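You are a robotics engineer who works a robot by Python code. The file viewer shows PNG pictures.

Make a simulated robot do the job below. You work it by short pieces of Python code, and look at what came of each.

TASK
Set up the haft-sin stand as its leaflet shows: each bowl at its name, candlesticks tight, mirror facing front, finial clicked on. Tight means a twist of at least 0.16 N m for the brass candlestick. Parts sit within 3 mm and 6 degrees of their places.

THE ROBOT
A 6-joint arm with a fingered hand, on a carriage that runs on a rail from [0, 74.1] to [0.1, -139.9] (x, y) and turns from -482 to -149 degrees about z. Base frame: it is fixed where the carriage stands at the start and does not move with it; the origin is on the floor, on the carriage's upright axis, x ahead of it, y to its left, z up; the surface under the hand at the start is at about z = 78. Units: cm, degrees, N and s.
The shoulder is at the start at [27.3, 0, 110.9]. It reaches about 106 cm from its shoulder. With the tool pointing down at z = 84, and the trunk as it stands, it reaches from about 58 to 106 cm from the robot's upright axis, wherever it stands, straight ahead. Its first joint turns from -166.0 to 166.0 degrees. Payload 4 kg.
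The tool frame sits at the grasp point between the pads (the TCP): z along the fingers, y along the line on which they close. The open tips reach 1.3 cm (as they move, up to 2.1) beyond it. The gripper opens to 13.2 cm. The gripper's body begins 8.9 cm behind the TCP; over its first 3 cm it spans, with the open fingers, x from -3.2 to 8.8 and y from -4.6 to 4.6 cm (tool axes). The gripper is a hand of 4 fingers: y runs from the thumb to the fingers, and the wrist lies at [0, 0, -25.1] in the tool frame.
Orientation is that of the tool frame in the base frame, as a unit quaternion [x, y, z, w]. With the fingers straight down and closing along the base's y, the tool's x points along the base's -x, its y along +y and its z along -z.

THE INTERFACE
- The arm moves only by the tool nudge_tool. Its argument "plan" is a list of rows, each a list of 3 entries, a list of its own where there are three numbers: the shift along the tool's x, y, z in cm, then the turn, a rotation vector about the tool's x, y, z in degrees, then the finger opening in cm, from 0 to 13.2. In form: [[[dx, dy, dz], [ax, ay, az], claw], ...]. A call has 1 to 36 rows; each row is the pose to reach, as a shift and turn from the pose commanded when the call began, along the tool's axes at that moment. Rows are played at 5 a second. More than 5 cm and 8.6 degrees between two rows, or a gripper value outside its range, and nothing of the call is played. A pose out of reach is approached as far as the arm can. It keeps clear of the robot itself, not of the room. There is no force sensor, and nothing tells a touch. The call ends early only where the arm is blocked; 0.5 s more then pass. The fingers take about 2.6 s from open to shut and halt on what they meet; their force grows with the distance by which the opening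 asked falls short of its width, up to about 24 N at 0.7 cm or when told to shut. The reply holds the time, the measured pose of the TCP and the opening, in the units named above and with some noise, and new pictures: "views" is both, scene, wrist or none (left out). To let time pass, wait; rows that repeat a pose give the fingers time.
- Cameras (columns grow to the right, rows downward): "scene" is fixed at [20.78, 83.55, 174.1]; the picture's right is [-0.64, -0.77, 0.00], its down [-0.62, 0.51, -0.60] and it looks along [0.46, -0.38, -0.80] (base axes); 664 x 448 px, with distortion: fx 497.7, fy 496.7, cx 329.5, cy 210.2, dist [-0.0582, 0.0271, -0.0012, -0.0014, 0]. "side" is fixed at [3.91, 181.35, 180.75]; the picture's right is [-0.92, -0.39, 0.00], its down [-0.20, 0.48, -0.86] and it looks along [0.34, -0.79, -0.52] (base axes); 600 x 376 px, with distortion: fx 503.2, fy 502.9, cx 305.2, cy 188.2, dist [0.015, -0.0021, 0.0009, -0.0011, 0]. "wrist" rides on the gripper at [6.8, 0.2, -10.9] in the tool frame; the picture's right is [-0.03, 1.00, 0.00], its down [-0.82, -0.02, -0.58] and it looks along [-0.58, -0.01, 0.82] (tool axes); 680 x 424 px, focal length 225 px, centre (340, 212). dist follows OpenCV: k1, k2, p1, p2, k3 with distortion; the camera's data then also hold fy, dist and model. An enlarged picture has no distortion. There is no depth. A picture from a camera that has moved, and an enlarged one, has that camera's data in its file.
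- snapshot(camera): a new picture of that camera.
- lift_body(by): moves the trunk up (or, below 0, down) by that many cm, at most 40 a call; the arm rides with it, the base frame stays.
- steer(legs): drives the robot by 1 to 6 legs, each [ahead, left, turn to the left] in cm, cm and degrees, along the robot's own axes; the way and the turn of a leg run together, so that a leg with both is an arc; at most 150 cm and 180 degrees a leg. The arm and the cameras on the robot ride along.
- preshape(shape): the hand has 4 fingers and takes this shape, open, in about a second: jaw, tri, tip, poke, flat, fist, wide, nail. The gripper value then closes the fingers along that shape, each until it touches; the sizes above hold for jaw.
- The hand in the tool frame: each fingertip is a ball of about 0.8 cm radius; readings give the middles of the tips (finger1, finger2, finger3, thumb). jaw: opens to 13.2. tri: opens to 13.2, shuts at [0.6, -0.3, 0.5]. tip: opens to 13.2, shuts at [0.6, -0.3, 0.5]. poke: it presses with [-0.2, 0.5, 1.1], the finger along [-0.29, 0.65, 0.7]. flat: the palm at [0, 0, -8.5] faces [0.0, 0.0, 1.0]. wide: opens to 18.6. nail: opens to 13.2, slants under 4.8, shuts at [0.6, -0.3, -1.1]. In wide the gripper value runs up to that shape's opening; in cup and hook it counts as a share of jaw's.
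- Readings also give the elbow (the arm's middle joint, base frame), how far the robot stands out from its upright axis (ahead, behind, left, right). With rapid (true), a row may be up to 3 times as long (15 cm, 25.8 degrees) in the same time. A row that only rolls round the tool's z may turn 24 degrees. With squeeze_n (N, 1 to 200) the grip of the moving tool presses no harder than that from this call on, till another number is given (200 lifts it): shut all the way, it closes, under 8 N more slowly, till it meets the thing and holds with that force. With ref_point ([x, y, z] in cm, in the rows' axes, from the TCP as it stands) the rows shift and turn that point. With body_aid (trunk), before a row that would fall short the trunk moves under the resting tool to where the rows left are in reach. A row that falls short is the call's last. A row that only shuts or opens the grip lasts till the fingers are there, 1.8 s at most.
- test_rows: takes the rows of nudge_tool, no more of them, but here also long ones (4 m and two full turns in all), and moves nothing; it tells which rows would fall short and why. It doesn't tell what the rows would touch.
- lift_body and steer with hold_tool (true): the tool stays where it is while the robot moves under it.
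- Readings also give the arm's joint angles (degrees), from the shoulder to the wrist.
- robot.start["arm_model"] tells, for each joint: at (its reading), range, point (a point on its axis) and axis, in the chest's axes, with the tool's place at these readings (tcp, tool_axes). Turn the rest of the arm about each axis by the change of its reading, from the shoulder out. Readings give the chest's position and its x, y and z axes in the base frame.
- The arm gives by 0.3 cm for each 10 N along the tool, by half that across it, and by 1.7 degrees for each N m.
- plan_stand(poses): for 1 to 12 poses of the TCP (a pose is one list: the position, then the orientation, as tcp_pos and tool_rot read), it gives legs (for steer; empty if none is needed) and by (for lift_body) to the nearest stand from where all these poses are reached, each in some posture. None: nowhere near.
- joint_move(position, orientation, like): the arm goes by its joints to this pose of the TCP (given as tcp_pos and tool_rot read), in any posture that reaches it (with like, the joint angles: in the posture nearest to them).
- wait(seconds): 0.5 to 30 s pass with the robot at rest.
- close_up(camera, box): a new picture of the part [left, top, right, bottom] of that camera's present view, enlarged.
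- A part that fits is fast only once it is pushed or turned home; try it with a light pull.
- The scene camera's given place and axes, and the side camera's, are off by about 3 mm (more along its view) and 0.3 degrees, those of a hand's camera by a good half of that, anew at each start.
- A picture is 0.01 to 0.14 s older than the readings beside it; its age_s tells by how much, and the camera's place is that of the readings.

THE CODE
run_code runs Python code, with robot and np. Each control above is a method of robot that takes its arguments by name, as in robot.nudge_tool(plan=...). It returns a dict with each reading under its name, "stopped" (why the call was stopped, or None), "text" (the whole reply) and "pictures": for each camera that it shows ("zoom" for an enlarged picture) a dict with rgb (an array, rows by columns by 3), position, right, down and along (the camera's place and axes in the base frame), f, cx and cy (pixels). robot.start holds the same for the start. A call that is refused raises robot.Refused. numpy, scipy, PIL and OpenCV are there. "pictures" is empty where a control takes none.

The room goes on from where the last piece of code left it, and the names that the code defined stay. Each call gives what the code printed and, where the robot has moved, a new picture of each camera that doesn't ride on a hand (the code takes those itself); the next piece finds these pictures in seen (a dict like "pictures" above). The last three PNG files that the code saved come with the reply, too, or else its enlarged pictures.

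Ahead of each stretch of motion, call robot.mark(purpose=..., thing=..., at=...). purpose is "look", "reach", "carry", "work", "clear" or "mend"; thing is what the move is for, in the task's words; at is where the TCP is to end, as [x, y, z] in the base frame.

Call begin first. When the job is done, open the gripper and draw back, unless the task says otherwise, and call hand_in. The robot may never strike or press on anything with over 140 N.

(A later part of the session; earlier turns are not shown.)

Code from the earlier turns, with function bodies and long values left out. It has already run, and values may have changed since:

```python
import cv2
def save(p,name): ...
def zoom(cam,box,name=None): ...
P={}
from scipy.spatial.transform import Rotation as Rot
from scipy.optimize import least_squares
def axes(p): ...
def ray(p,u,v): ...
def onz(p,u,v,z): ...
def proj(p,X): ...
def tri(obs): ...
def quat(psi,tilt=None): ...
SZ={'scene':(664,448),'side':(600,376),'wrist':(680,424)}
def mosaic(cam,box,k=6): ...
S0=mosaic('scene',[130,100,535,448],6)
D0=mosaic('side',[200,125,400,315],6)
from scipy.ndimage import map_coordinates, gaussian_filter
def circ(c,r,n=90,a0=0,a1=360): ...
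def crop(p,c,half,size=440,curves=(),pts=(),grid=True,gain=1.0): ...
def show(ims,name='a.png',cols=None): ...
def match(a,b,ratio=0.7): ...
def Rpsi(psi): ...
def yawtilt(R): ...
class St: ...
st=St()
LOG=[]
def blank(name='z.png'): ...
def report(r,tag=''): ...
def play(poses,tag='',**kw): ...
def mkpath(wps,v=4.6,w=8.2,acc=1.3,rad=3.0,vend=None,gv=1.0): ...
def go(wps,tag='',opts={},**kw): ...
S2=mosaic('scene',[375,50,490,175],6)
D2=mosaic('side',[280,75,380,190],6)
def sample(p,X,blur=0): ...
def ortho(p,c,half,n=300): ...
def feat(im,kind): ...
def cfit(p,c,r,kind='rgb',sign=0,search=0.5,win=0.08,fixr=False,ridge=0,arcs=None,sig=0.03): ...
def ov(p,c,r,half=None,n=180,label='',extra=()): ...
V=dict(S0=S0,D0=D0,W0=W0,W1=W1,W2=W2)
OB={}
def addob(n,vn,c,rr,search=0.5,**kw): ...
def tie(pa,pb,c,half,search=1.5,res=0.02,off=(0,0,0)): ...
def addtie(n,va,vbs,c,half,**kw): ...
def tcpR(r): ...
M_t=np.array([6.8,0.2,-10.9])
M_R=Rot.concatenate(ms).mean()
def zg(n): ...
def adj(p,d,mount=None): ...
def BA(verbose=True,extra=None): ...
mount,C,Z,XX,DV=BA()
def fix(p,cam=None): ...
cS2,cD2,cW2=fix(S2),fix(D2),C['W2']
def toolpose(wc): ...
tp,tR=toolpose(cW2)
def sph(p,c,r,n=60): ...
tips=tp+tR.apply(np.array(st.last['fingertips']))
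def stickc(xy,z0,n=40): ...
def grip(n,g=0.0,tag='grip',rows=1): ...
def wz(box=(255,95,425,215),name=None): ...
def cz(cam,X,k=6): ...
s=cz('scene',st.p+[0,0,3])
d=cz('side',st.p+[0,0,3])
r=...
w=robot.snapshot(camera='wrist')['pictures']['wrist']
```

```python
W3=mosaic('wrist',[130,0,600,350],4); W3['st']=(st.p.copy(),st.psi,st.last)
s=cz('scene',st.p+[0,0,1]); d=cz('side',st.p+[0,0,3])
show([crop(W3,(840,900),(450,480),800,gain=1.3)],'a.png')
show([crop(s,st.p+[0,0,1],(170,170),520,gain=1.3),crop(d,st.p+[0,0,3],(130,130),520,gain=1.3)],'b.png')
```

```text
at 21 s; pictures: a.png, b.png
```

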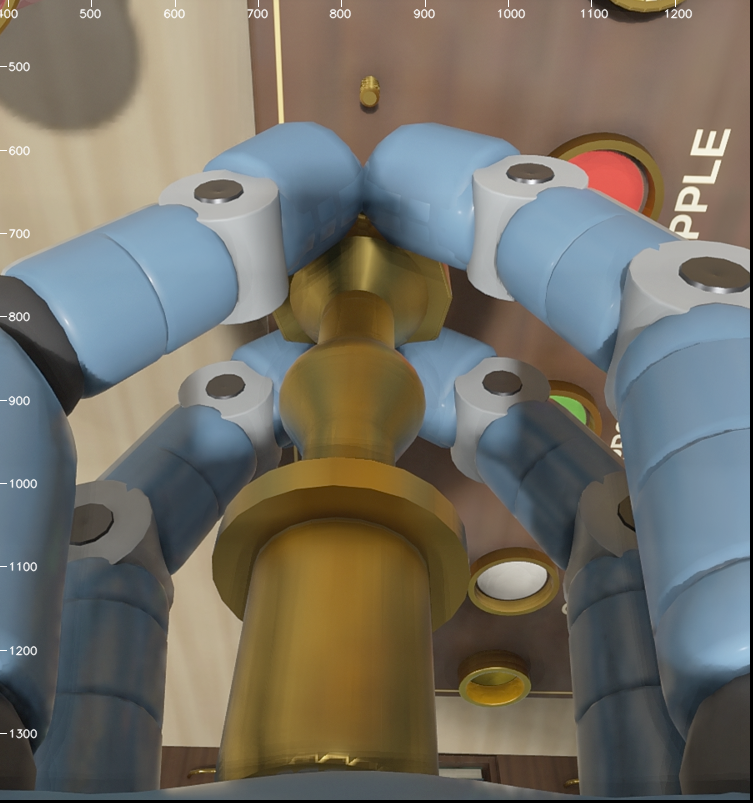

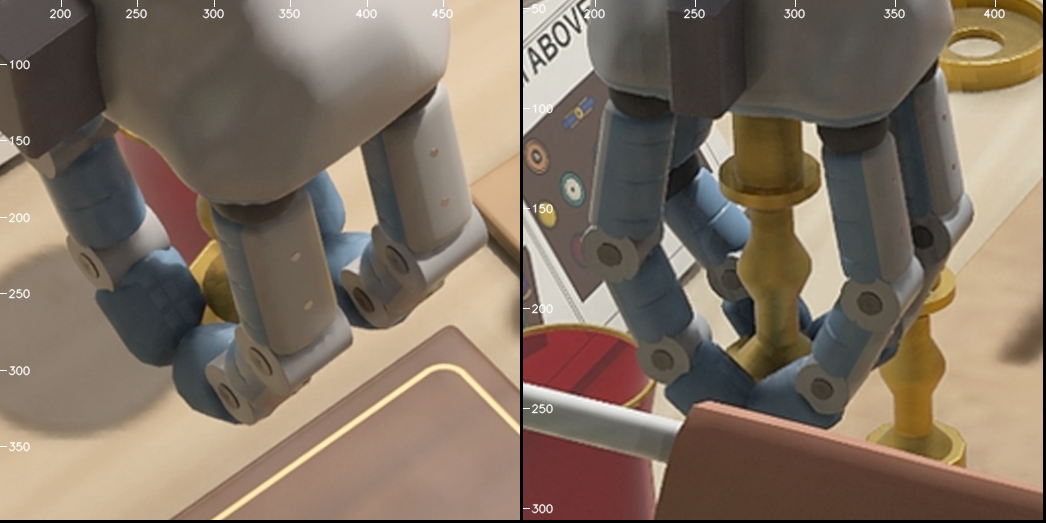

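```python
from scipy.optimize import minimize
PROF=dict(stick=[(0,0),(0,1.57),(1.38,1.57),(1.4,1.2),(2.05,0.57),(3.3,0.57),(4.1,0.98),(4.5,0.98),(5.3,0.57),(6.95,0.57),(6.95,1.4),(7.3,1.4),(7.3,0.92),(9.7,0.92),(9.7,0.71),(9.69,0)])
CRE=dict(stick=[1,2,10,11,12,13,14])
def frame(q): # q: x,y,z, tilt x, tilt y (deg; direction in which the top leans)
    return Rot.from_rotvec([-q[4],q[3],0],degrees=True).as_matrix()
def medges(name,q,p,step=0.12):
    pr=np.array(PROF[name],float); Rm=frame(q); cam=Rm.T@(np.array(p['position'])-q[:3]); Pn=[];Tn=[]
    for i in CRE[name]:
        h,r=pr[i]; a=np.linspace(0,2*np.pi,max(12,int(2*np.pi*r/step)),endpoint=False)
        Pn.append(np.stack([r*np.cos(a),r*np.sin(a),h+0*a],1)); Tn.append(np.stack([-np.sin(a),np.cos(a),0*a],1))
    rho=np.hypot(*cam[:2]); a0=np.arctan2(cam[1],cam[0])
    for (h0,r0),(h1,r1) in zip(pr[:-1],pr[1:]):
        if h1-h0<0.05: continue
        k=(r1-r0)/(h1-h0); cs=(r0+k*(cam[2]-h0))/rho
        if abs(cs)>=1: continue
        for sg in(1,-1):
            a=a0+sg*np.arccos(cs); n=max(1,int(np.hypot(h1-h0,r1-r0)/step)); t=(np.arange(n)+.5)/n; r=r0+(r1-r0)*t
            Pn.append(np.stack([r*np.cos(a),r*np.sin(a),h0+(h1-h0)*t],1)); T=np.array([k*np.cos(a),k*np.sin(a),1]); Tn.append(np.tile(T/np.linalg.norm(T),(n,1)))
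    Pn=np.vstack(Pn);Tn=np.vstack(Tn); d=cam-Pn; d/=np.linalg.norm(d,axis=1)[:,None]
    S=Pn[:,None,:]+d[:,None,:]*np.r_[np.arange(0.06,3,0.06),np.arange(3,14,0.15)][None,:,None]
    hh=np.maximum.accumulate(pr[1:-1,0]+np.arange(len(pr)-2)*1e-6); rr=pr[1:-1,1]
    ins=np.hypot(S[...,0],S[...,1])<np.interp(S[...,2],hh,rr,left=0,right=0)-0.03
    ok=~ins.any(1); return Pn[ok],Tn[ok]
def mpts(name,q,p,step=0.12):
    q=np.array(q,float); Pn,_=medges(name,q,p,step); return Pn@frame(q).T+q[:3]
def mfit(name,q,pics,free=(0,1,2,3,4),wins=(0.3,0.15,0.08,0.05),prior=None,keep=None):
    q=np.array(q,float); free=list(free)
    for win in wins:
        obs=[]
        for p in pics:
            Pn,Tn=medges(name,q,p)
            if keep is not None: m=keep(Pn); Pn,Tn=Pn[m],Tn[m]
            Rm=frame(q); X=Pn@Rm.T+q[:3]; uv=proj(p,X); t=proj(p,X+0.01*Tn@Rm.T)-uv; t/=np.linalg.norm(t,axis=1)[:,None]; n=np.stack([-t[:,1],t[:,0]],1)
            sc=p['f']/((X-p['position'])@p['along']); H,W=p['rgb'].shape[:2]
            off=np.linspace(-1,1,81)*(win+0.12); G=uv[:,None,:]+n[:,None,:]*(off[None,:]*sc[:,None])[...,None]
            F=sum(np.log(cv2.remap(p['rgb'],(G[...,0]+k*t[:,:1]).astype(np.float32),(G[...,1]+k*t[:,1:]).astype(np.float32),cv2.INTER_CUBIC).astype(np.float32)+12) for k in(-1.5,0,1.5))/3
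            sg=max(0.8,1.0/(np.median(sc)*(off[1]-off[0]))); g=np.linalg.norm(gaussian_filter(F,(0,sg,0),order=(0,1,0)),axis=-1)
            g=g*(np.abs(off)<=win)*(1-0.4*(off/win)**2); k=g.argmax(1); wt=np.minimum(g.max(1)/(np.median(g.max(1))+1e-9),1)*(uv[:,0]>3)*(uv[:,0]<W-3)*(uv[:,1]>3)*(uv[:,1]<H-3)
            obs.append((p,Pn,n,G[np.arange(len(k)),k],wt,sc))
        def f(x):
            qq=q.copy(); qq[free]=x; Rm=frame(qq)
            o=[((proj(p,Pn@Rm.T+qq[:3])-E)*n).sum(1)/sc*wt for p,Pn,n,E,wt,sc in obs]
            if prior is not None: o.append((qq-prior[0])/prior[1]*0.1)
            return np.concatenate(o)
        s=least_squares(f,q[free],loss='cauchy',f_scale=win/4); q[free]=s.x
    return q,float(np.median(np.abs(s.fun)))
cW3=fix(W3); tp,tR=toolpose(cW3); print(tp,yawtilt(tR))
q0=np.r_[tp+[0,0,-1.0],0,0]
for dz in(-0.7,-1.0,-1.3):
    q0=np.r_[tp+[0.1,0,dz],0,0]; q,e=mfit('stick',q0,[cW3],wins=(0.5,0.3,0.15,0.08,0.05),keep=lambda P:P[:,2]>1.0); print(q,e,tR.inv().apply(q[:3]-tp))
show([crop(cW3,(830,980),(200,380),700,curves=[mpts('stick',q,cW3)],gain=1.3),crop(d,st.p+[0,0,3],(70,100),700,curves=[mpts('stick',q,d,0.25)],gain=1.3)],'a.png')
```

```text
[69.894 55.511 92.621] (np.float64(94.0877232737185), array([-0.002,  0.18 ]))
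[69.764 55.763 91.623  3.304 -3.844] 0.006803089902559733 [-0.257  0.112  1.   ]
[69.816 56.035 91.168  2.89  -5.257] 0.00746845585697201 [-0.523  0.041  1.455]
[70.003 55.936 91.066  1.541 -4.001] 0.007401216568328806 [-0.411 -0.139  1.557]
at 21 s; pictures: a.png
```

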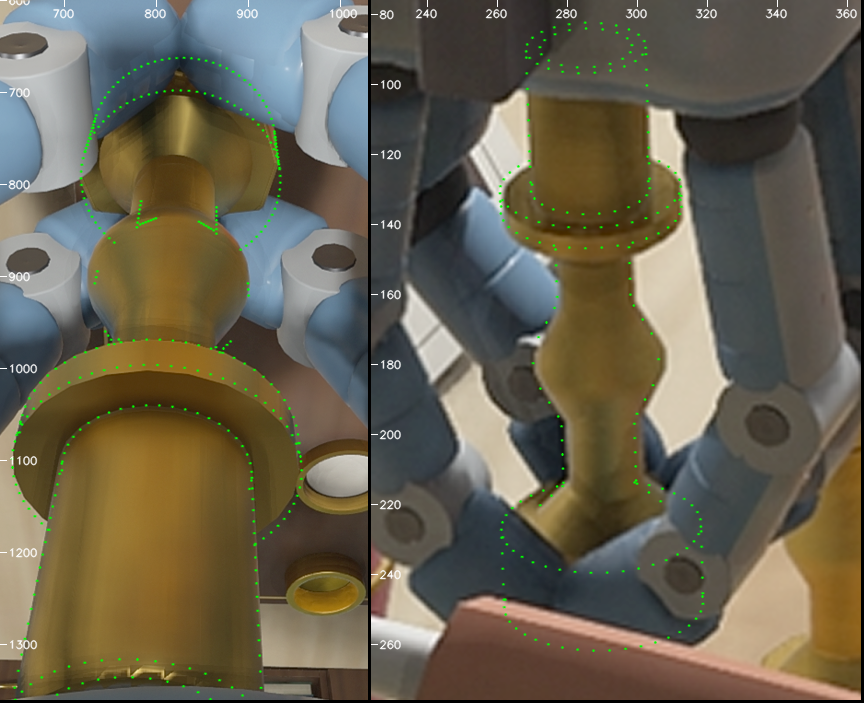

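```python
V['W3']=W3; ims=[]
def tie2(n,vb,half,search=0.6):
    c=OB[n,'S0'][0]; cc,q=tie(V['S0'],V[vb],c,half,search=search); print(n,vb,cc-c,round(q,2))
    if q>0.7: OB[n,vb]=(cc,None)
for n,h in [('bRB',0.7),('bAP',0.7),('bOL',0.9)]: tie2(n,'W3',h)
addtie('bRF','S0','W3',[50.0,48.9,79.6],0.7,search=0.6)
addtie('bNG','S0','W3',[50.7,65.5,79.6],0.8,search=0.6)
addob('shadeB','W3',[79.68,50.8,86.76],2.66,kind='green',ridge=0.2)
mount,C,Z,XX,DV=BA()
cW3=C['W3']; tp,tR=toolpose(cW3); print(tp,yawtilt(tR))
d=cz('side',st.p+[0,0,3]); s=cz('scene',st.p+[0,0,1])
def pfit(q0,obs,free=(0,1,2,3,4)):
    q0=np.array(q0,float); free=list(free)
    def f(x):
        q=q0.copy(); q[free]=x; Rm=frame(q); o=[]
        for p,u,v,h,r_ in obs:
            a,dd=ray(p,u,v); a=Rm.T@(a-q[:3]); dd=Rm.T@dd
            if h is None: n=np.cross(dd,[0,0,1.]); n/=np.linalg.norm(n); o.append(abs(n@a)-r_)
            else:
                cc=circ([0,0,h],r_,1440)-a; o.append(np.min(np.linalg.norm(np.cross(cc,dd),axis=1)))
        return np.array(o)
    s=least_squares(f,q0[free],diff_step=None,x_scale=1.0); q=q0.copy(); q[free]=s.x; return q,s.fun
ob=[(cW3,805,1002,7.3,1.4),(cW3,645,1100,7.3,1.4),(cW3,952,1125,7.3,1.4),(cW3,805,970,6.95,1.4),(cW3,805,1043,7.3,0.92),(cW3,652,1345,None,.92),(cW3,695,1090,None,.92),(cW3,912,1340,None,.92),(cW3,907,1110,None,.92),
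 (cW3,727,892,None,1.0),(cW3,900,895,None,1.0),(cW3,775,800,None,.57),(cW3,862,800,None,.57),(cW3,820,768,2.05,.57),(cW3,780,1325,9.68,.92)]
ob2=[(d,269.5,110,None,.92),(d,303.5,110,None,.92),(d,280,205,None,.57),(d,300.5,205,None,.57),(d,262,137,None,1.4),(d,313,137,None,1.4)]
for o in(ob,ob+ob2):
    q,e=pfit([69.76,55.76,91.6,3,-3],o); print(q,e.round(2),tR.inv().apply(q[:3]-tp))
show([crop(cW3,(830,980),(200,380),700,curves=[mpts('stick',q,cW3)],gain=1.3),crop(d,st.p+[0,0,3],(70,100),700,curves=[mpts('stick',q,d,0.25)],gain=1.3)],'a.png')
```

```text
bRB W3 [ 0.116 -0.288  0.   ] 0.99
bAP W3 [ 0.081 -0.178  0.   ] 0.99
bOL W3 [-0.029 -0.155  0.   ] 0.98
bRF W3 [-0.061 -0.174  0.   ] 0.95
bNG W3 [ 0.07  -0.115  0.   ] 0.92
shadeB W3 [79.744 50.58  86.76 ] 2.668 0.005
D0 [ 0.096  0.154 -0.126  0.146  0.094 -0.153] [0.22 0.22 0.22 0.05 0.08 0.07]
S0 [ 0.055 -0.219  0.175  0.175 -0.063 -0.169] [0.13 0.15 0.16 0.07 0.07 0.08]
W0 [-0.051 -0.056  0.005 -0.048  0.008  0.018] [0.05 0.05 0.04 0.04 0.04 0.03]
W1 [ 0.081  0.053 -0.009  0.035 -0.025  0.018] [0.05 0.05 0.04 0.04 0.04 0.03]
W2 [-0.009  0.002 -0.019 -0.009  0.004 -0.021] [0.06 0.06 0.04 0.05 0.05 0.04]
W3 [-0.023  0.004  0.021 -0.01   0.004 -0.004] [0.06 0.06 0.04 0.05 0.05 0.04]
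mount [-0.124  0.048  0.011  0.136 -0.211 -0.124] [0.05 0.05 0.13 0.06 0.06 0.08]
{'Rsumac': np.float64(80.3), 'board': np.float64(79.74), 'bowl': np.float64(82.02), 'ring': np.float64(78.94), 'shade': np.float64(86.73), 'stick': np.float64(88.48), 'vinegar': np.float64(82.07), 'woodA': np.float64(79.77)} [0.16 0.15 0.15 0.16 0.15 0.15 0.15 0.15]
{'Rsumac': [53.87, 83.76], 'bAP': [58.89, 57.76], 'bLB': [71.84, 88.83], 'bLF': [49.3, 88.49], 'bNG': [50.8, 65.48], 'bOL': [50.96, 52.29], 'bRB': [72.47, 49.32], 'bRF': [50.05, 48.9], 'bSU': [50.49, 85.58], 'oleaster': [57.52, 17.12], 'pudding': [49.68, 33.15], 'ring1': [82.2, 4.67], 'ring2': [83.59, 14.04], 'shadeA': [67.44, 1.19], 'shadeB': [79.74, 50.8], 'stickA': [73.14, 9.12], 'stickB': [73.12, 41.13], 'sumac': [49.72, 17.11], 'vinegar': [57.52, 33.12], 'woodA': [49.72, 9.13]}
[] cost 9.81793310775021
[69.871 55.513 92.641] (np.float64(94.08397658051354), array([-0.006,  0.171]))
[70.052 55.568 91.041  0.79  -0.932] [ 0.02  0.02  0.02  0.    0.01  0.    0.03 -0.02  0.04  0.01  0.02  0.04  0.02  0.01  0.01] [-0.037 -0.184  1.6  ]
[70.072 55.623 90.989  0.658 -0.898] [ 0.01  0.01  0.    0.01  0.01  0.01  0.04 -0.01  0.05  0.01  0.04  0.03  0.04  0.01  0.01 -0.01 -0.    0.02 -0.04 -0.01 -0.03] [-0.091 -0.208  1.652]
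at 21 s; pictures: a.png
```

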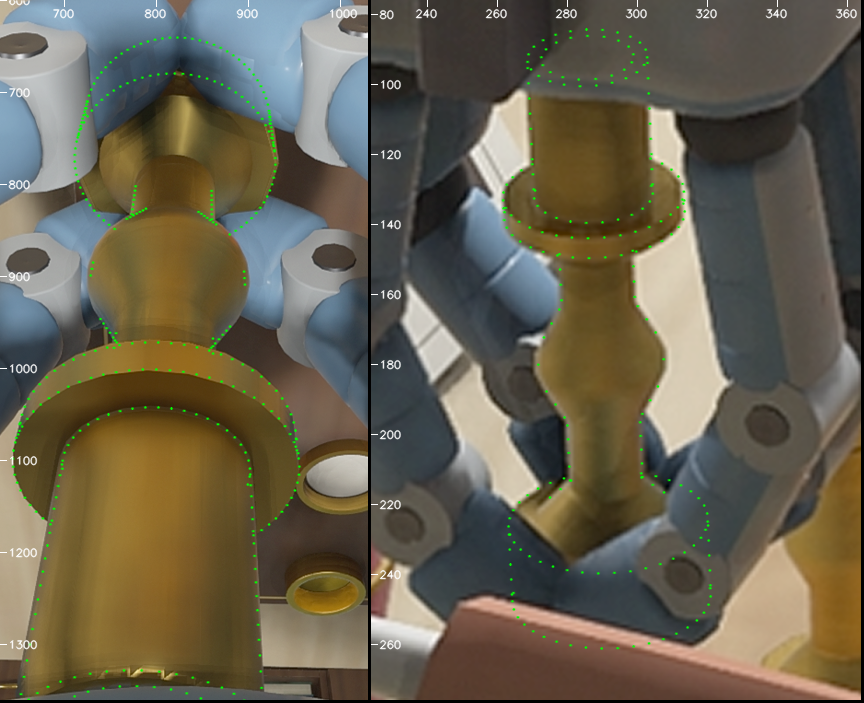

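```python
ws=wz((283,97,396,168))
PROF['stud']=[(0,0),(0,0.3),(1.2,0.3),(1.2,0)]; CRE['stud']=[1,2]
for k in('position','right','down','along'): ws[k]=cW3[k]
show([crop(ws,[69.9,55.5,80.3],(45,45),360,gain=1.3),crop(C['S0'],[69.9,55.5,80.3],(25,25),360,gain=1.3),crop(C['S0'],[69.45,82.5,80.3],(25,25),360,gain=1.3),crop(C['D0'],[69.45,82.5,80.3],(22,22),360,gain=1.3)],'a.png',2)
```

```text
at 21 s; pictures: a.png
```

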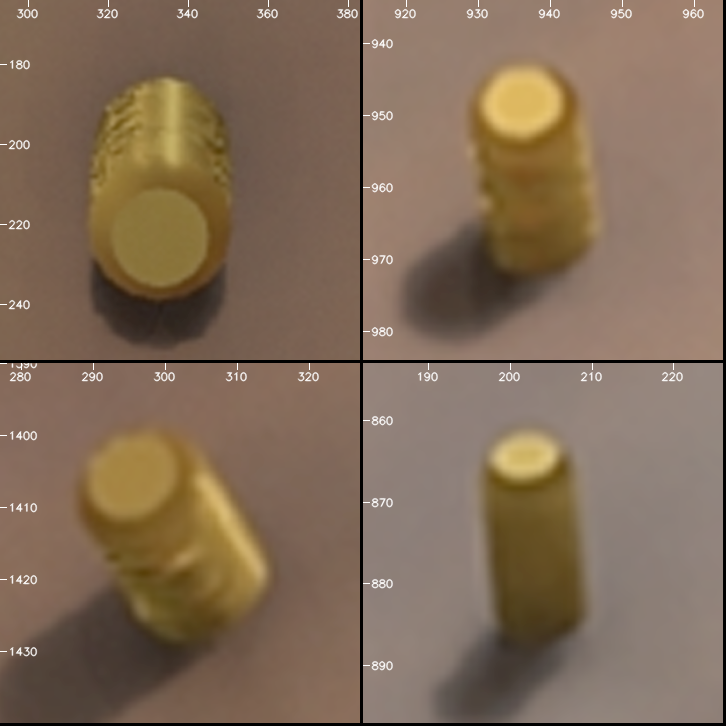

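```python
studR,e=tri([(ws,333,223.5),(C['S0'],936.2,948.2)]); print(studR,e)
studL,e=tri([(C['D0'],201.7,864.4),(C['S0'],295.5,1405.3)]); print(studL,e, onz(C['S0'],295.5,1405.3,studR[2]))
print('base',onz(ws,333,199.5,Z['board']),'held bottom',q[:3],'cmd',st.p)
```

```text
[69.975 55.53  81.018] [0.007 0.007]
[69.517 82.508 80.984] [0.004 0.004] [69.503 82.508 81.018]
base [69.992 55.508 79.741] held bottom [70.072 55.623 90.989] cmd [69.85 55.5  92.5 ]
at 21 s; pictures: none, as the robot has not moved
```

```python
robot.mark(purpose='carry',thing='first brass candlestick',at=[69.77,55.43,82.5])
r=go([(69.77,55.43,86,None,0),(69.77,55.43,82.75,None,0,1.2)],'lower')
print(r['fingertips'])
W4=mosaic('wrist',[200,0,600,350],3); s=cz('scene',st.p+[0,0,1]); d=cz('side',st.p+[0,0,3])
show([crop(fix(W4),(600,520),(600,520),760,gain=1.3),crop(s,st.p+[0,0,-0.5],(130,150),400,gain=1.3)],'a.png')
```

```text
lower t 22.5 tcp [69.72 55.48 82.81] err [-0.05  0.05  0.06] dpsi -0.11 tilt [-0.01  0.16] gap 0.17 j7 -165.8 
[[1.83, 0.62, 0.55], [-1.85, 0.44, 0.38], [-1.78, -0.71, 0.55], [2.02, -0.77, 0.34]]
at 23 s; pictures: scene, side, a.png
```

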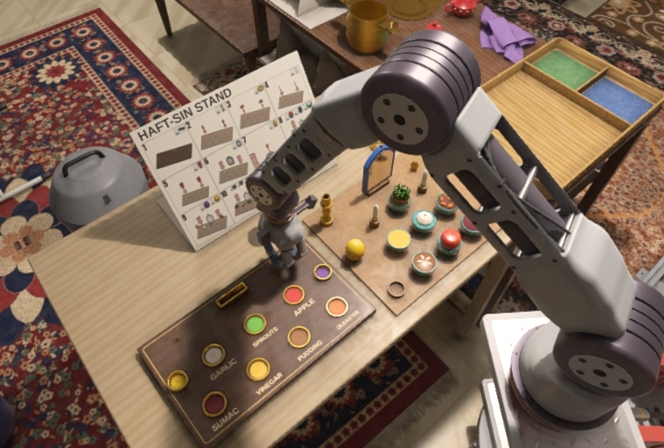

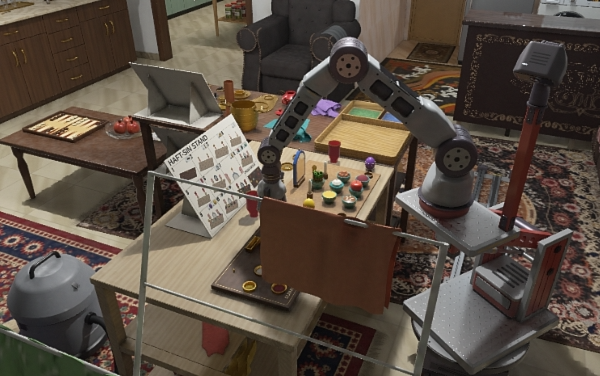

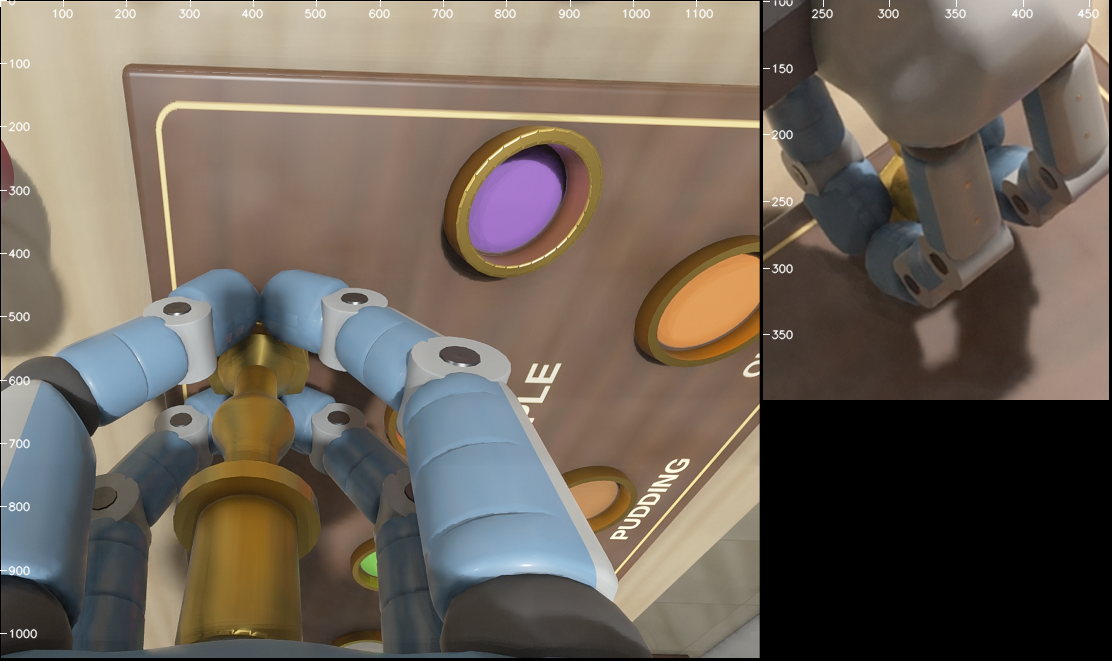

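```python
ZB=Z['board']; REF=C['S0']
def s0fix(x,y): return onz(REF,*proj(S0,[x,y,79.6]),ZB)
pix=lambda u,v:s0fix(85.5-(200+v)*0.05005,93-u*0.05005)
cRB,cLB,cLF,cRF=pix(879,54),pix(76,72),pix(85,534),pix(889,516)
PATCH=[(pix(874,59),0.6),(pix(81,77),0.6),(pix(90,529),0.6),(pix(884,511),0.6)]
for a,b,ts in [(cRB,cLB,[.06,.13,.22,.3,.36,.64,.7,.78,.87,.94]),(cLB,cLF,[.1,.2,.27,.62,.75,.88]),(cLF,cRF,np.linspace(.08,.92,9)),(cRF,cRB,[.12,.25,.38,.75,.83,.91])]:
    PATCH+=[(a+(b-a)*t,0.5) for t in ts]
for u0,u1,v in [(226,340,342),(425,540,338),(631,733,333),(131,241,504),(327,443,500),(527,643,495),(728,843,491)]:
    PATCH+=[(pix(u,v),0.7) for u in np.linspace(u0+12,u1-12,4)]
def _g(p,cc,h,n):
    a=np.log(ortho(p,cc,h,n).astype(np.float32).sum(-1)+30); return gaussian_filter(a,2.5)-gaussian_filter(a,12)
def bloc(w,verbose=True,sig=(.15,.06),search=0.5,kind='cam'):
    obs=[]; H,W=w['rgb'].shape[:2]
    for c,h in PATCH:
        if (c-w['position'])@w['along']<2: continue
        uv=proj(w,c+np.array([[h,h,0],[-h,h,0],[h,-h,0],[-h,-h,0]])*1.3)
        if uv.min()<0 or uv[:,0].max()>W or uv[:,1].max()>H: continue
        cc,qq=tie(REF,w,c,h,search=search)
        if qq<0.88 or not np.isfinite(cc).all(): continue
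        A=_g(REF,c,h,int(2*h/0.02)+1); gi,gj=np.gradient(A); T=np.array([[(gi*gi).sum(),(gi*gj).sum()],[(gi*gj).sum(),(gj*gj).sum()]]); ev,U=np.linalg.eigh(T)
        Wm=(U*np.where(ev/ev[1]>0.15,1,0)).T
        obs.append((c,proj(w,cc),Wm,min(1,22/np.linalg.norm(c-w['position'])) if w['cam']=='wrist' else 1))
    def f(x):
        p=adj(w,x); return np.concatenate([k*Wm@(onz(p,*uv,ZB)-c)[:2]/0.025 for c,uv,Wm,k in obs]+[x/np.array([sig[0]]*3+[sig[1]]*3)])
    s=least_squares(f,np.zeros(6),loss='soft_l1'); sd=np.sqrt(np.diag(np.linalg.inv(s.jac.T@s.jac)))
    if verbose: print('bloc n',len(obs),'d',s.x,'sd',sd[:3],'rms %.3f'%(0.025*np.sqrt(np.mean(s.fun[:-6]**2)) if obs else 0))
    return adj(w,s.x)
b3=bloc(fix(W3)); print(toolpose(b3)[0],toolpose(cW3)[0], onz(dict(ws,**{k:b3[k] for k in('position','right','down','along')}),333,223.5,81.02))
b4=bloc(fix(W4)); tp4,tR4=toolpose(b4); print(tp4,yawtilt(tR4),'held bottom',tp4+tR4.apply([-0.065,-0.196,1.62]),'stud',studR)
```

```text
bloc n 25 d [-0.037  0.001  0.009 -0.019  0.002 -0.032] sd [0.028 0.022 0.026] rms 0.003
[69.86  55.509 92.628] [69.871 55.513 92.641] [69.97  55.524 81.02 ]
bloc n 15 d [-0.102 -0.117  0.148 -0.007 -0.001  0.006] sd [0.021 0.018 0.023] rms 0.004
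[69.683 55.342 82.908] (np.float64(93.93741434186828), array([0.012, 0.163])) held bottom [69.874 55.425 81.288] stud [69.975 55.53  81.018]
at 23 s; pictures: none, as the robot has not moved
```

```python
OFF=np.array([-0.065,-0.196,1.62])
p=st.p+[0.096,0.10,0]
robot.mark(purpose='carry',thing='first brass candlestick',at=[69.87,55.53,82.0])
r=play([(p+[0,0,-0.05],st.psi,0),(p+[0,0,-0.2],st.psi,0),(p+[0,0,-0.4],st.psi,0),(p+[0,0,-0.6],st.psi,0),(p+[0,0,-0.75],st.psi,0)],'enter')
print(r['fingertips'])
def wfull(k=2):
    return fix(mosaic('wrist',[0,0,680,350],k)) if k>1 else fix(dict(robot.snapshot(camera='wrist')['pictures']['wrist'],cam='wrist'))
W5=mosaic('wrist',[200,0,600,350],3); b5=bloc(fix(W5)); tp5,tR5=toolpose(b5); print(tp5,yawtilt(tR5),'held bottom',tp5+tR5.apply(OFF))
show([crop(fix(W4),(400,750),(150,300),600,gain=1.3),crop(fix(W5),(400,750),(150,300),600,gain=1.3)],'a.png')
```

```text
enter t 23.9 tcp [69.83 55.6  82.04] err [-0.036  0.07   0.04 ] dpsi -0.11 tilt [ 0. -0.] gap 0.17 j7 -165.7 
[[1.83, 0.62, 0.55], [-1.85, 0.44, 0.38], [-1.78, -0.71, 0.55], [2.02, -0.77, 0.34]]
bloc n 14 d [-0.12  -0.119  0.012 -0.001  0.017  0.003] sd [0.02  0.017 0.022] rms 0.004
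[69.739 55.504 82.104] (np.float64(93.91309281384486), array([0.073, 0.182])) held bottom [69.932 55.587 80.484]
at 24 s; pictures: scene, side, a.png
```

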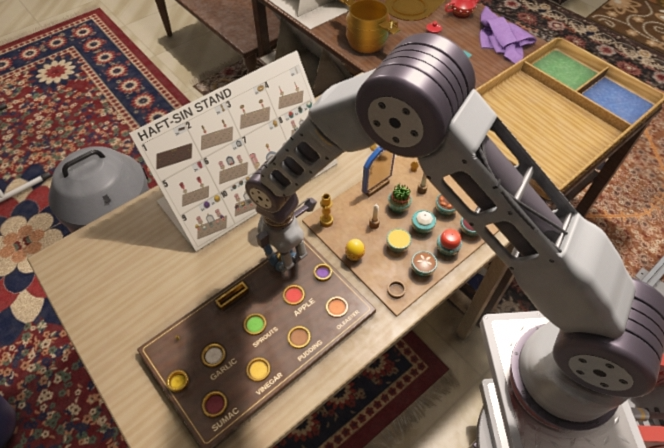

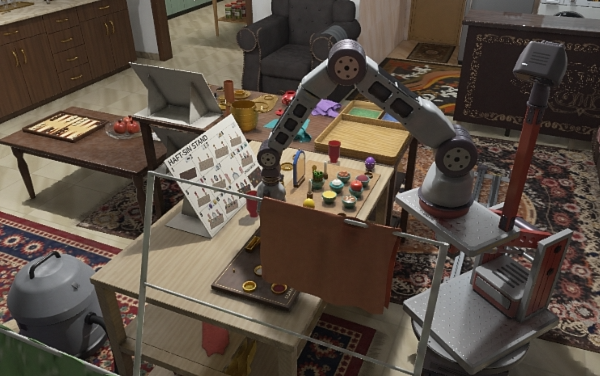

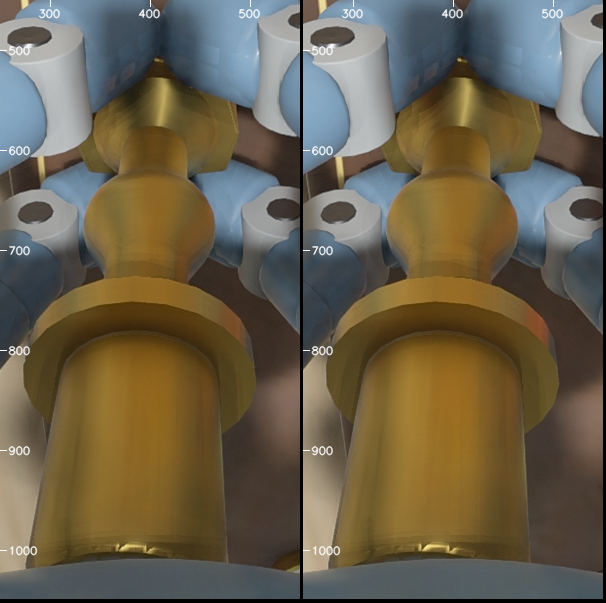

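```python
robot.mark(purpose='work',thing='first brass candlestick',at=[69.89,55.49,81.6])
p=st.p+[0.025,-0.04,0]
r=play([(p+[0,0,-0.12],st.psi,0),(p+[0,0,-0.28],st.psi,0),(p+[0,0,-0.4],st.psi,0)],'enter')
print(r['fingertips'])
W6=mosaic('wrist',[200,0,600,350],3); b6=bloc(fix(W6)); tp6,tR6=toolpose(b6); print(tp6,yawtilt(tR6),'held bottom',tp6+tR6.apply(OFF))
show([crop(fix(W5),(400,750),(150,300),600,gain=1.3),crop(fix(W6),(400,750),(150,300),600,gain=1.3)],'a.png')
```

```text
enter t 24.7 tcp [69.85 55.49 81.67] err [-0.041  0.     0.07 ] dpsi -0.11 tilt [ 0. -0.] gap 0.16 j7 -165.7 
[[1.83, 0.62, 0.55], [-1.85, 0.44, 0.38], [-1.78, -0.71, 0.55], [2.02, -0.77, 0.34]]
bloc n 13 d [-0.004  0.078  0.001 -0.003 -0.006  0.028] sd [0.02  0.017 0.022] rms 0.004
[69.786 55.475 81.743] (np.float64(93.98004832990563), array([0.011, 0.104])) held bottom [69.977 55.557 80.124]
at 25 s; pictures: scene, side, a.png
```

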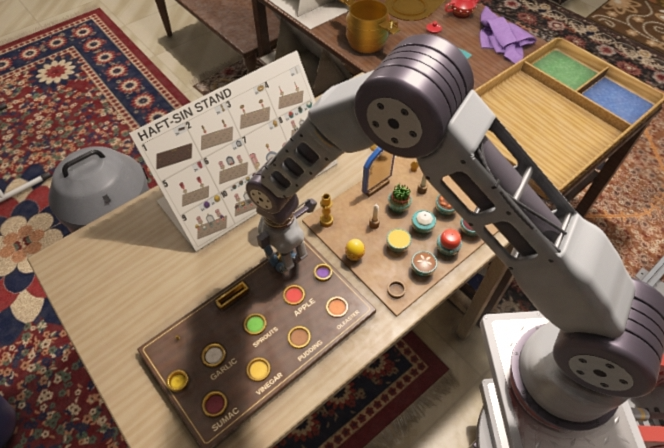

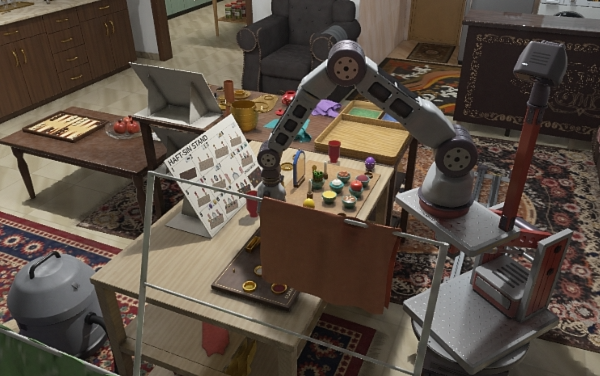

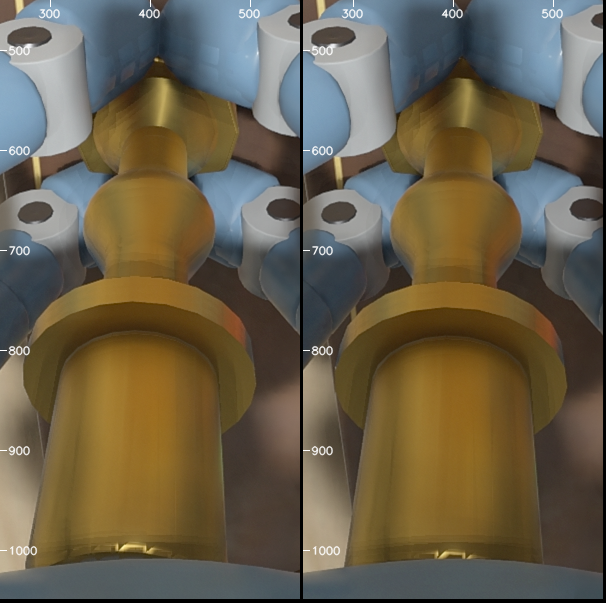

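```python
def roll(dpsi,ref,dz=0,g=None,vmax=23.5,tag='roll',**kw):
    """turn about the vertical through ref (tool x,y); dpsi<0 is clockwise from above"""
    g=st.g if g is None else g; A=abs(dpsi); n=2
    while True:
        v=np.minimum(np.minimum(np.arange(1,n+1),np.arange(n,0,-1))/2.5,1); v=v/v.sum()*A
        if v.max()<=vmax: break
        n+=1
    a=np.cumsum(v)*-np.sign(dpsi); ref=np.array([ref[0],ref[1],0.])
    rows=[[[0,0,float(-dz*abs(x)/A)],[0,0,float(x)],float(g)] for x in a]
    if np.abs(ref).max()>0: kw['ref_point']=[float(x) for x in ref]
    r=robot.nudge_tool(plan=rows,**kw); st.last=r
    c=st.p+st.R.apply(ref); st.psi+=dpsi; st.R=Rpsi(st.psi); st.p=c-st.R.apply(ref)+[0,0,dz]; st.g=g
    LOG.append((tag,st.p.copy(),st.psi,st.g,{k:v for k,v in r.items() if k!='pictures'})); report(r,tag)
    if r['stopped']: print(r['text'])
    return r
ref=tR6.inv().apply(np.r_[69.972,55.526,tp6[2]]-tp6); print(ref)
robot.mark(purpose='work',thing='first brass candlestick',at=[69.9,55.5,81.45])
try: r=roll(-330,ref,dz=-0.15)
except robot.Refused as e: print('refused',e); r=roll(-330,ref,dz=-0.15,rapid=True)
print(r['fingertips'])
W7=mosaic('wrist',[150,0,550,350],3); b7=bloc(fix(W7)); tp7,tR7=toolpose(b7); print(tp7,yawtilt(tR7),'stud in tool',tR7.inv().apply(studR-tp7))
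show([crop(fix(W6),(400,750),(150,300),600,gain=1.3),crop(fix(W7),(550,750),(150,300),600,gain=1.3)],'a.png')
```

```text
[-0.038 -0.189  0.   ]
roll t 28.2 tcp [69.72 55.4  81.5 ] err [-0.221 -0.004  0.05 ] dpsi -0.10 tilt [-0.1   0.05] gap 0.18 j7 164.4 
[[1.83, 0.62, 0.55], [-1.85, 0.44, 0.38], [-1.78, -0.71, 0.55], [2.02, -0.77, 0.34]]
bloc n 10 d [ 0.096 -0.018  0.017 -0.006  0.006  0.073] sd [0.019 0.02  0.026] rms 0.007
[69.826 55.373 81.616] (np.float64(123.9752962670969), array([-0.133,  0.101])) stud in tool [-0.045 -0.212  0.598]
at 28 s; pictures: scene, side, a.png
```

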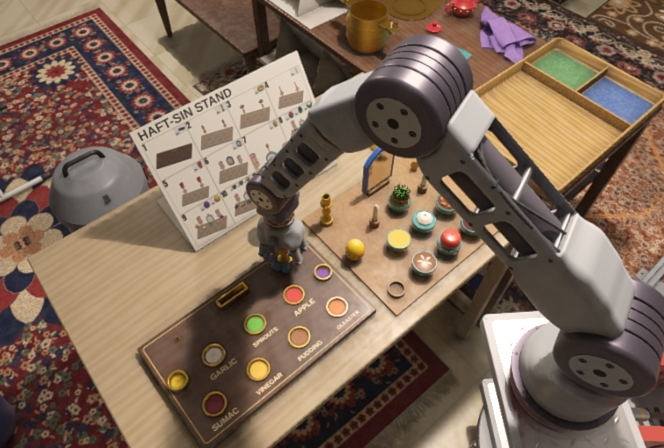

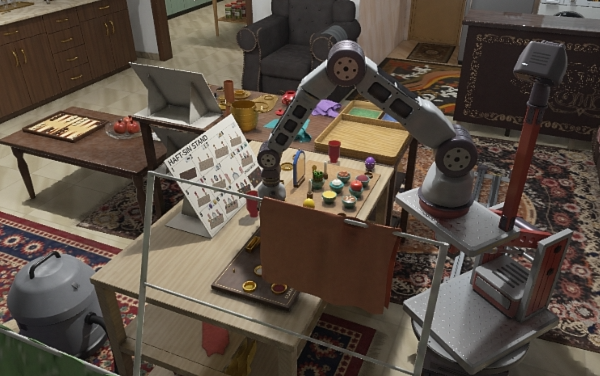

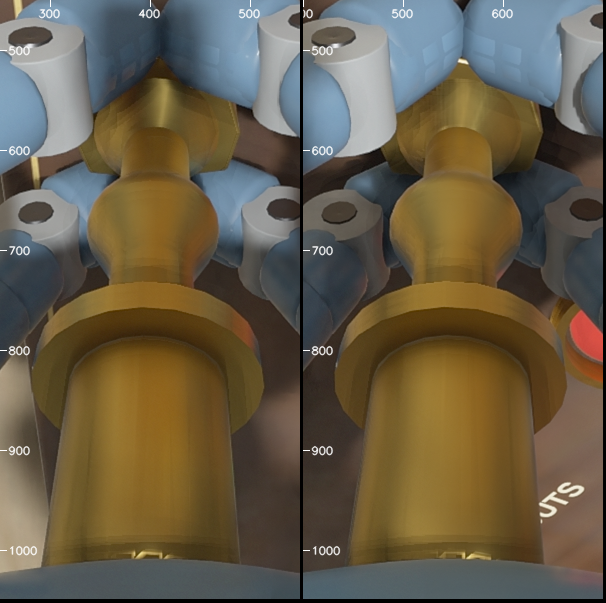

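```python
def rollrows(A,vmax=23.5):
    n=2
    while True:
        v=np.minimum(np.minimum(np.arange(1,n+1),np.arange(n,0,-1))/2.0,1); v=v/v.sum()*A
        if v.max()<=vmax: return np.cumsum(v)
        n+=1
def regrip(dpsi,shift,n=12,g=3.7):
    """open, wind back by dpsi (ccw) while shifting, close again"""
    sh=st.R.inv().apply(shift); a=rollrows(dpsi)
    rows=[[[0,0,0],[0,0,0],g]]+[[[float(x) for x in sh*min(1,(i+1)/2)],[0,0,float(-x)],g] for i,x in enumerate(a)]
    r=robot.nudge_tool(plan=rows); st.last=r
    st.p=st.p+shift; st.psi+=dpsi; st.R=Rpsi(st.psi); st.g=g; report(r,'back')
    if r['stopped']: print(r['text']); raise RuntimeError
    return r
def wcheck(stud,box=(150,0,550,350)):
    W=mosaic('wrist',list(box),3); b=bloc(fix(W)); tp,tR=toolpose(b); print('tool',tp,'yaw %.2f'%yawtilt(tR)[0],'stud in tool',tR.inv().apply(stud-tp)); return b,tp,tR
r=regrip(330,np.array([0.146,0.153,0]))
b8,tp8,tR8=wcheck(studR)
q8,e=mfit('stick',[*studR[:2],80.0,0,0],[b8],free=(0,1,2),wins=(0.15,0.08,0.05)); print(q8,e)
q8b,e=mfit('stick',[*studR[:2],80.0,0,0],[b8],free=(2,),wins=(0.15,0.08,0.05)); print(q8b,e)
show([crop(b8,(560,730),(200,320),640,gain=1.3),crop(b8,(560,730),(200,320),640,gain=1.3,curves=[mpts('stick',q8,b8)])],'a.png')
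```

```text
back t 32.7 tcp [70.   55.58 81.52] err [-0.087  0.023  0.07 ] dpsi 0.13 tilt [-0.01  0.16] gap 3.72 j7 -166.1 
bloc n 6 d [-0.228  0.071 -0.018 -0.001  0.005  0.024] sd [0.036 0.019 0.15 ] rms 0.009
tool [70.069 55.523 81.574] yaw 94.11 stud in tool [-0.011  0.092  0.556]
[69.977 55.505 79.994  0.     0.   ] 0.00991751185274306
[69.975 55.53  79.972  0.     0.   ] 0.010866850485906063
at 33 s; pictures: scene, side, a.png
```

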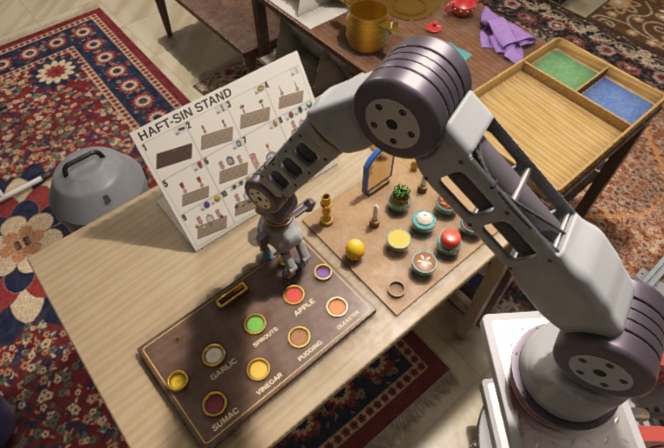

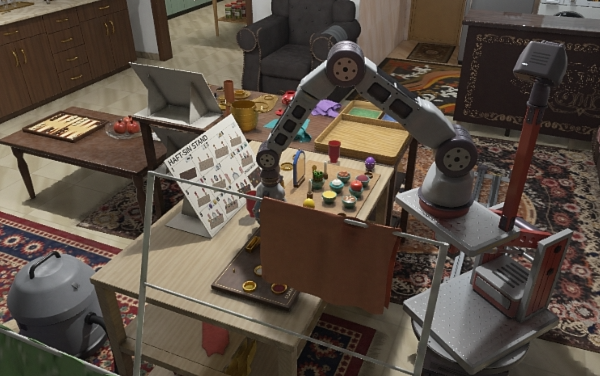

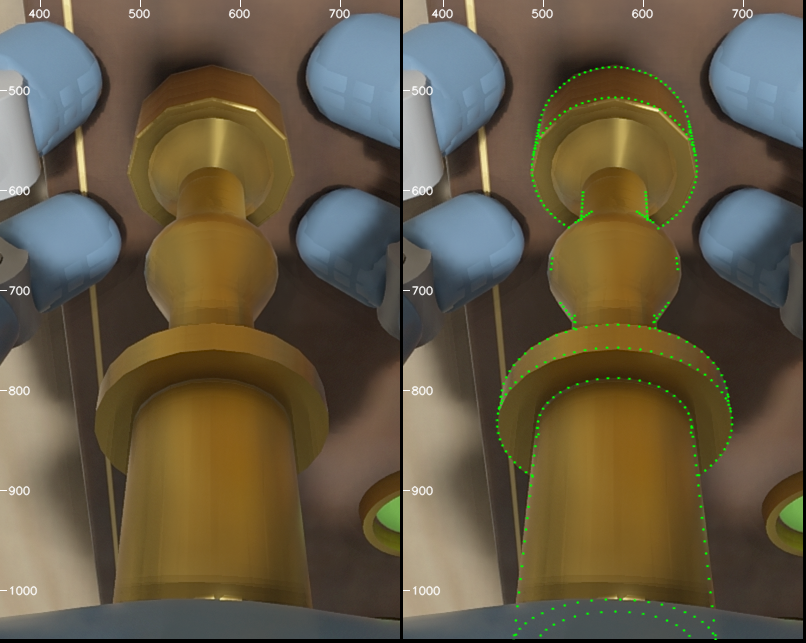

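```python
r=grip(12)
Wa=fix(mosaic('wrist',[227,140,453,281],3))
r=roll(-330,(-0.01,0.08),dz=-0.12)
print(r['fingertips'])
b9,tp9,tR9=wcheck(studR,(150,0,600,350))
q9,e=mfit('stick',[*studR[:2],79.87,0,0],[b9],free=(0,1,2),wins=(0.15,0.08,0.05),keep=lambda P:P[:,2]>2); print(q9,e)
show([crop(Wa,(335,170),(150,150),480,gain=1.3),crop(b9,(566,590),(150,150),480,gain=1.3)],'a.png')
```

```text
grip t 34.5 tcp [69.96 55.57 81.5 ] err [-0.127  0.013  0.05 ] dpsi -0.03 tilt [-0.09  0.24] gap 0.74 j7 -165.8 
[[1.8, 1.19, 0.46], [-1.81, 1.19, 0.46], [-1.82, -1.0, 0.45], [1.93, -1.22, 0.55]]
roll t 38.2 tcp [69.91 55.67 81.39] err [-0.169  0.072  0.06 ] dpsi -0.36 tilt [ 0. -0.] gap 0.56 j7 164.7 
[[1.77, 0.9, 0.48], [-1.85, 0.74, 0.28], [-1.79, -0.67, 0.43], [1.97, -0.67, 0.32]]
bloc n 15 d [-0.051 -0.04   0.012  0.027 -0.01   0.18 ] sd [0.019 0.021 0.026] rms 0.006
tool [69.966 55.49  81.356] yaw 123.82 stud in tool [-0.027 -0.03   0.338]
[70.043 55.392 80.042  0.     0.   ] 0.011021675831567032
at 38 s; pictures: scene, side, a.png
```

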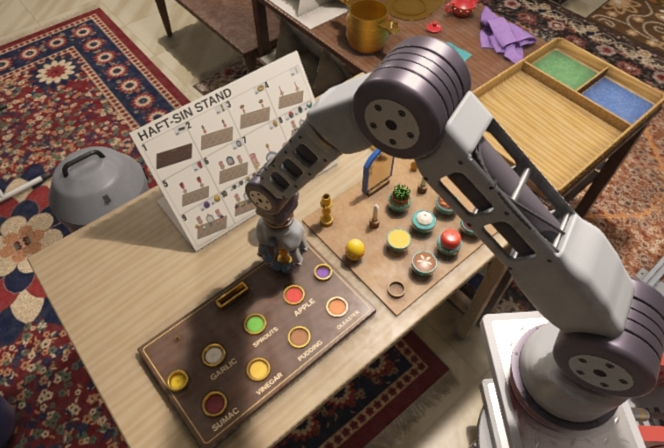

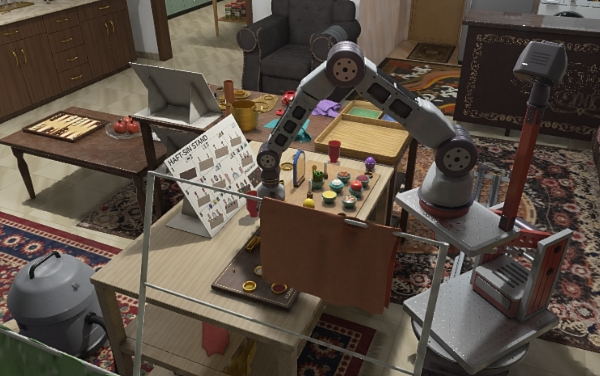

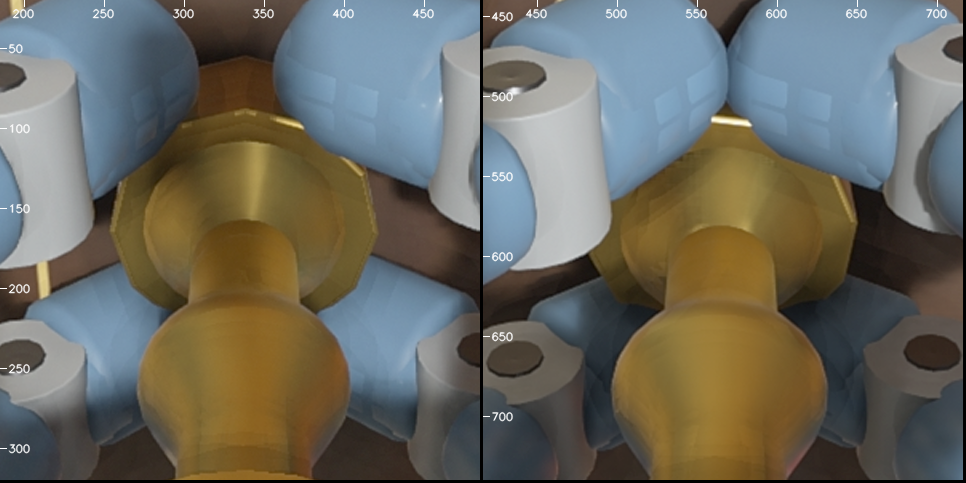

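```python
for nm,b in [('b6',b6),('b7',b7),('b8',b8),('b9',b9)]:
    for z0 in(79.8,80.1):
        q,e=mfit('stick',[*studR[:2],z0,0,0],[b],free=(2,),wins=(0.15,0.08,0.05),keep=lambda P:P[:,2]>2); print(nm,q[2].round(3),round(e,4),end=' | ')
    print()
d=cz('side',[70,55.5,84]); s=cz('scene',[70,55.5,81])
show([crop(s,[70,55.5,81],(110,110),440,gain=1.4),crop(d,[70,55.5,86],(80,80),440,gain=1.4)],'a.png')
```

```text
b6 79.925 0.0123 | b6 80.092 0.0125 | 
b7 79.943 0.0118 | b7 79.945 0.012 | 
b8 79.97 0.0122 | b8 79.971 0.0113 | 
b9 79.894 0.0107 | b9 79.894 0.0106 |
at 38 s; pictures: a.png
```

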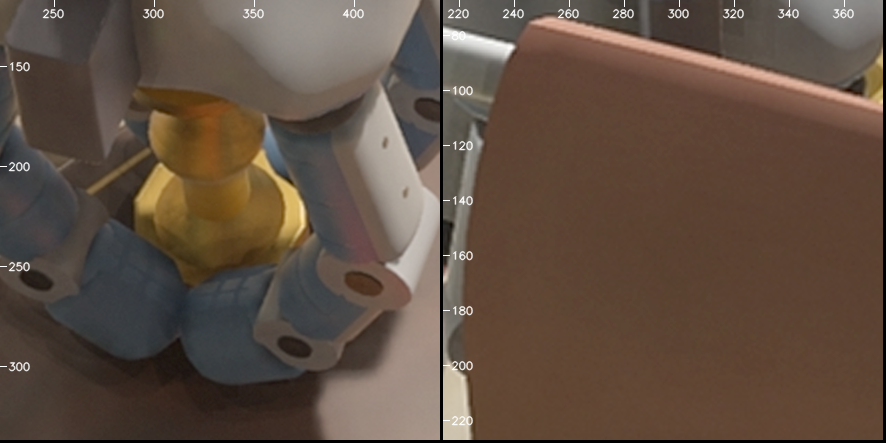

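```python
r=regrip(330,np.array([0.0,0.0,0.04]))
b,tp,tR=wcheck(studR,(200,0,650,350)); b10=b
q,e=mfit('stick',[*studR[:2],79.87,0,0],[b],free=(2,),wins=(0.15,0.08,0.05)); print(q,e)
r=grip(12)
Wa=fix(mosaic('wrist',[227,140,453,281],3))
ref=tR.inv().apply(np.r_[studR[:2],tp[2]]-tp)
r=roll(-330,ref[:2]*0.6,dz=-0.04)
print(r['fingertips'])
b11,tp,tR=wcheck(studR,(150,0,600,350))
q,e=mfit('stick',[*studR[:2],79.8,0,0],[b11],free=(2,),wins=(0.15,0.08,0.05),keep=lambda P:P[:,2]>2); print(q,e)
show([crop(b10,(416,590),(150,150),380,gain=1.3),crop(Wa,(335,170),(150,150),380,gain=1.3),crop(b11,(566,590),(150,150),380,gain=1.3)],'a.png')
```

```text
back t 42.7 tcp [70.13 55.61 81.42] err [0.051 0.012 0.05 ] dpsi 0.05 tilt [-0.08  0.08] gap 3.86 j7 -165.7 
bloc n 15 d [ 0.059  0.013 -0.007 -0.014 -0.002 -0.027] sd [0.022 0.017 0.024] rms 0.004
tool [70.031 55.524 81.468] yaw 93.99 stud in tool [-0.009  0.054  0.45 ]
[69.975 55.53  79.899  0.     0.   ] 0.012423207157490686
grip t 44.7 tcp [70.14 55.66 81.42] err [0.061 0.062 0.05 ] dpsi -0.03 tilt [-0.08  0.08] gap 0.91 j7 -165.6 
[[1.73, 1.44, 0.41], [-1.76, 1.17, 0.56], [-1.79, -1.0, 0.51], [1.84, -1.31, 0.52]]
roll t 48.3 tcp [70.09 55.75 81.26] err [ 0.014  0.135 -0.07 ] dpsi -0.21 tilt [-0.3   0.16] gap 0.67 j7 164.2 
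[[1.79, 0.97, 0.36], [-1.85, 0.55, 0.27], [-1.87, -0.71, 0.39], [1.93, -0.67, 0.3]]
bloc n 15 d [-0.058 -0.06   0.102  0.021 -0.008  0.017] sd [0.017 0.018 0.025] rms 0.004
tool [69.987 55.544 81.261] yaw 123.84 stud in tool [0.006 0.017 0.243]
[69.975 55.53  79.827  0.     0.   ] 0.010406747276866694
at 48 s; pictures: scene, side, a.png
```

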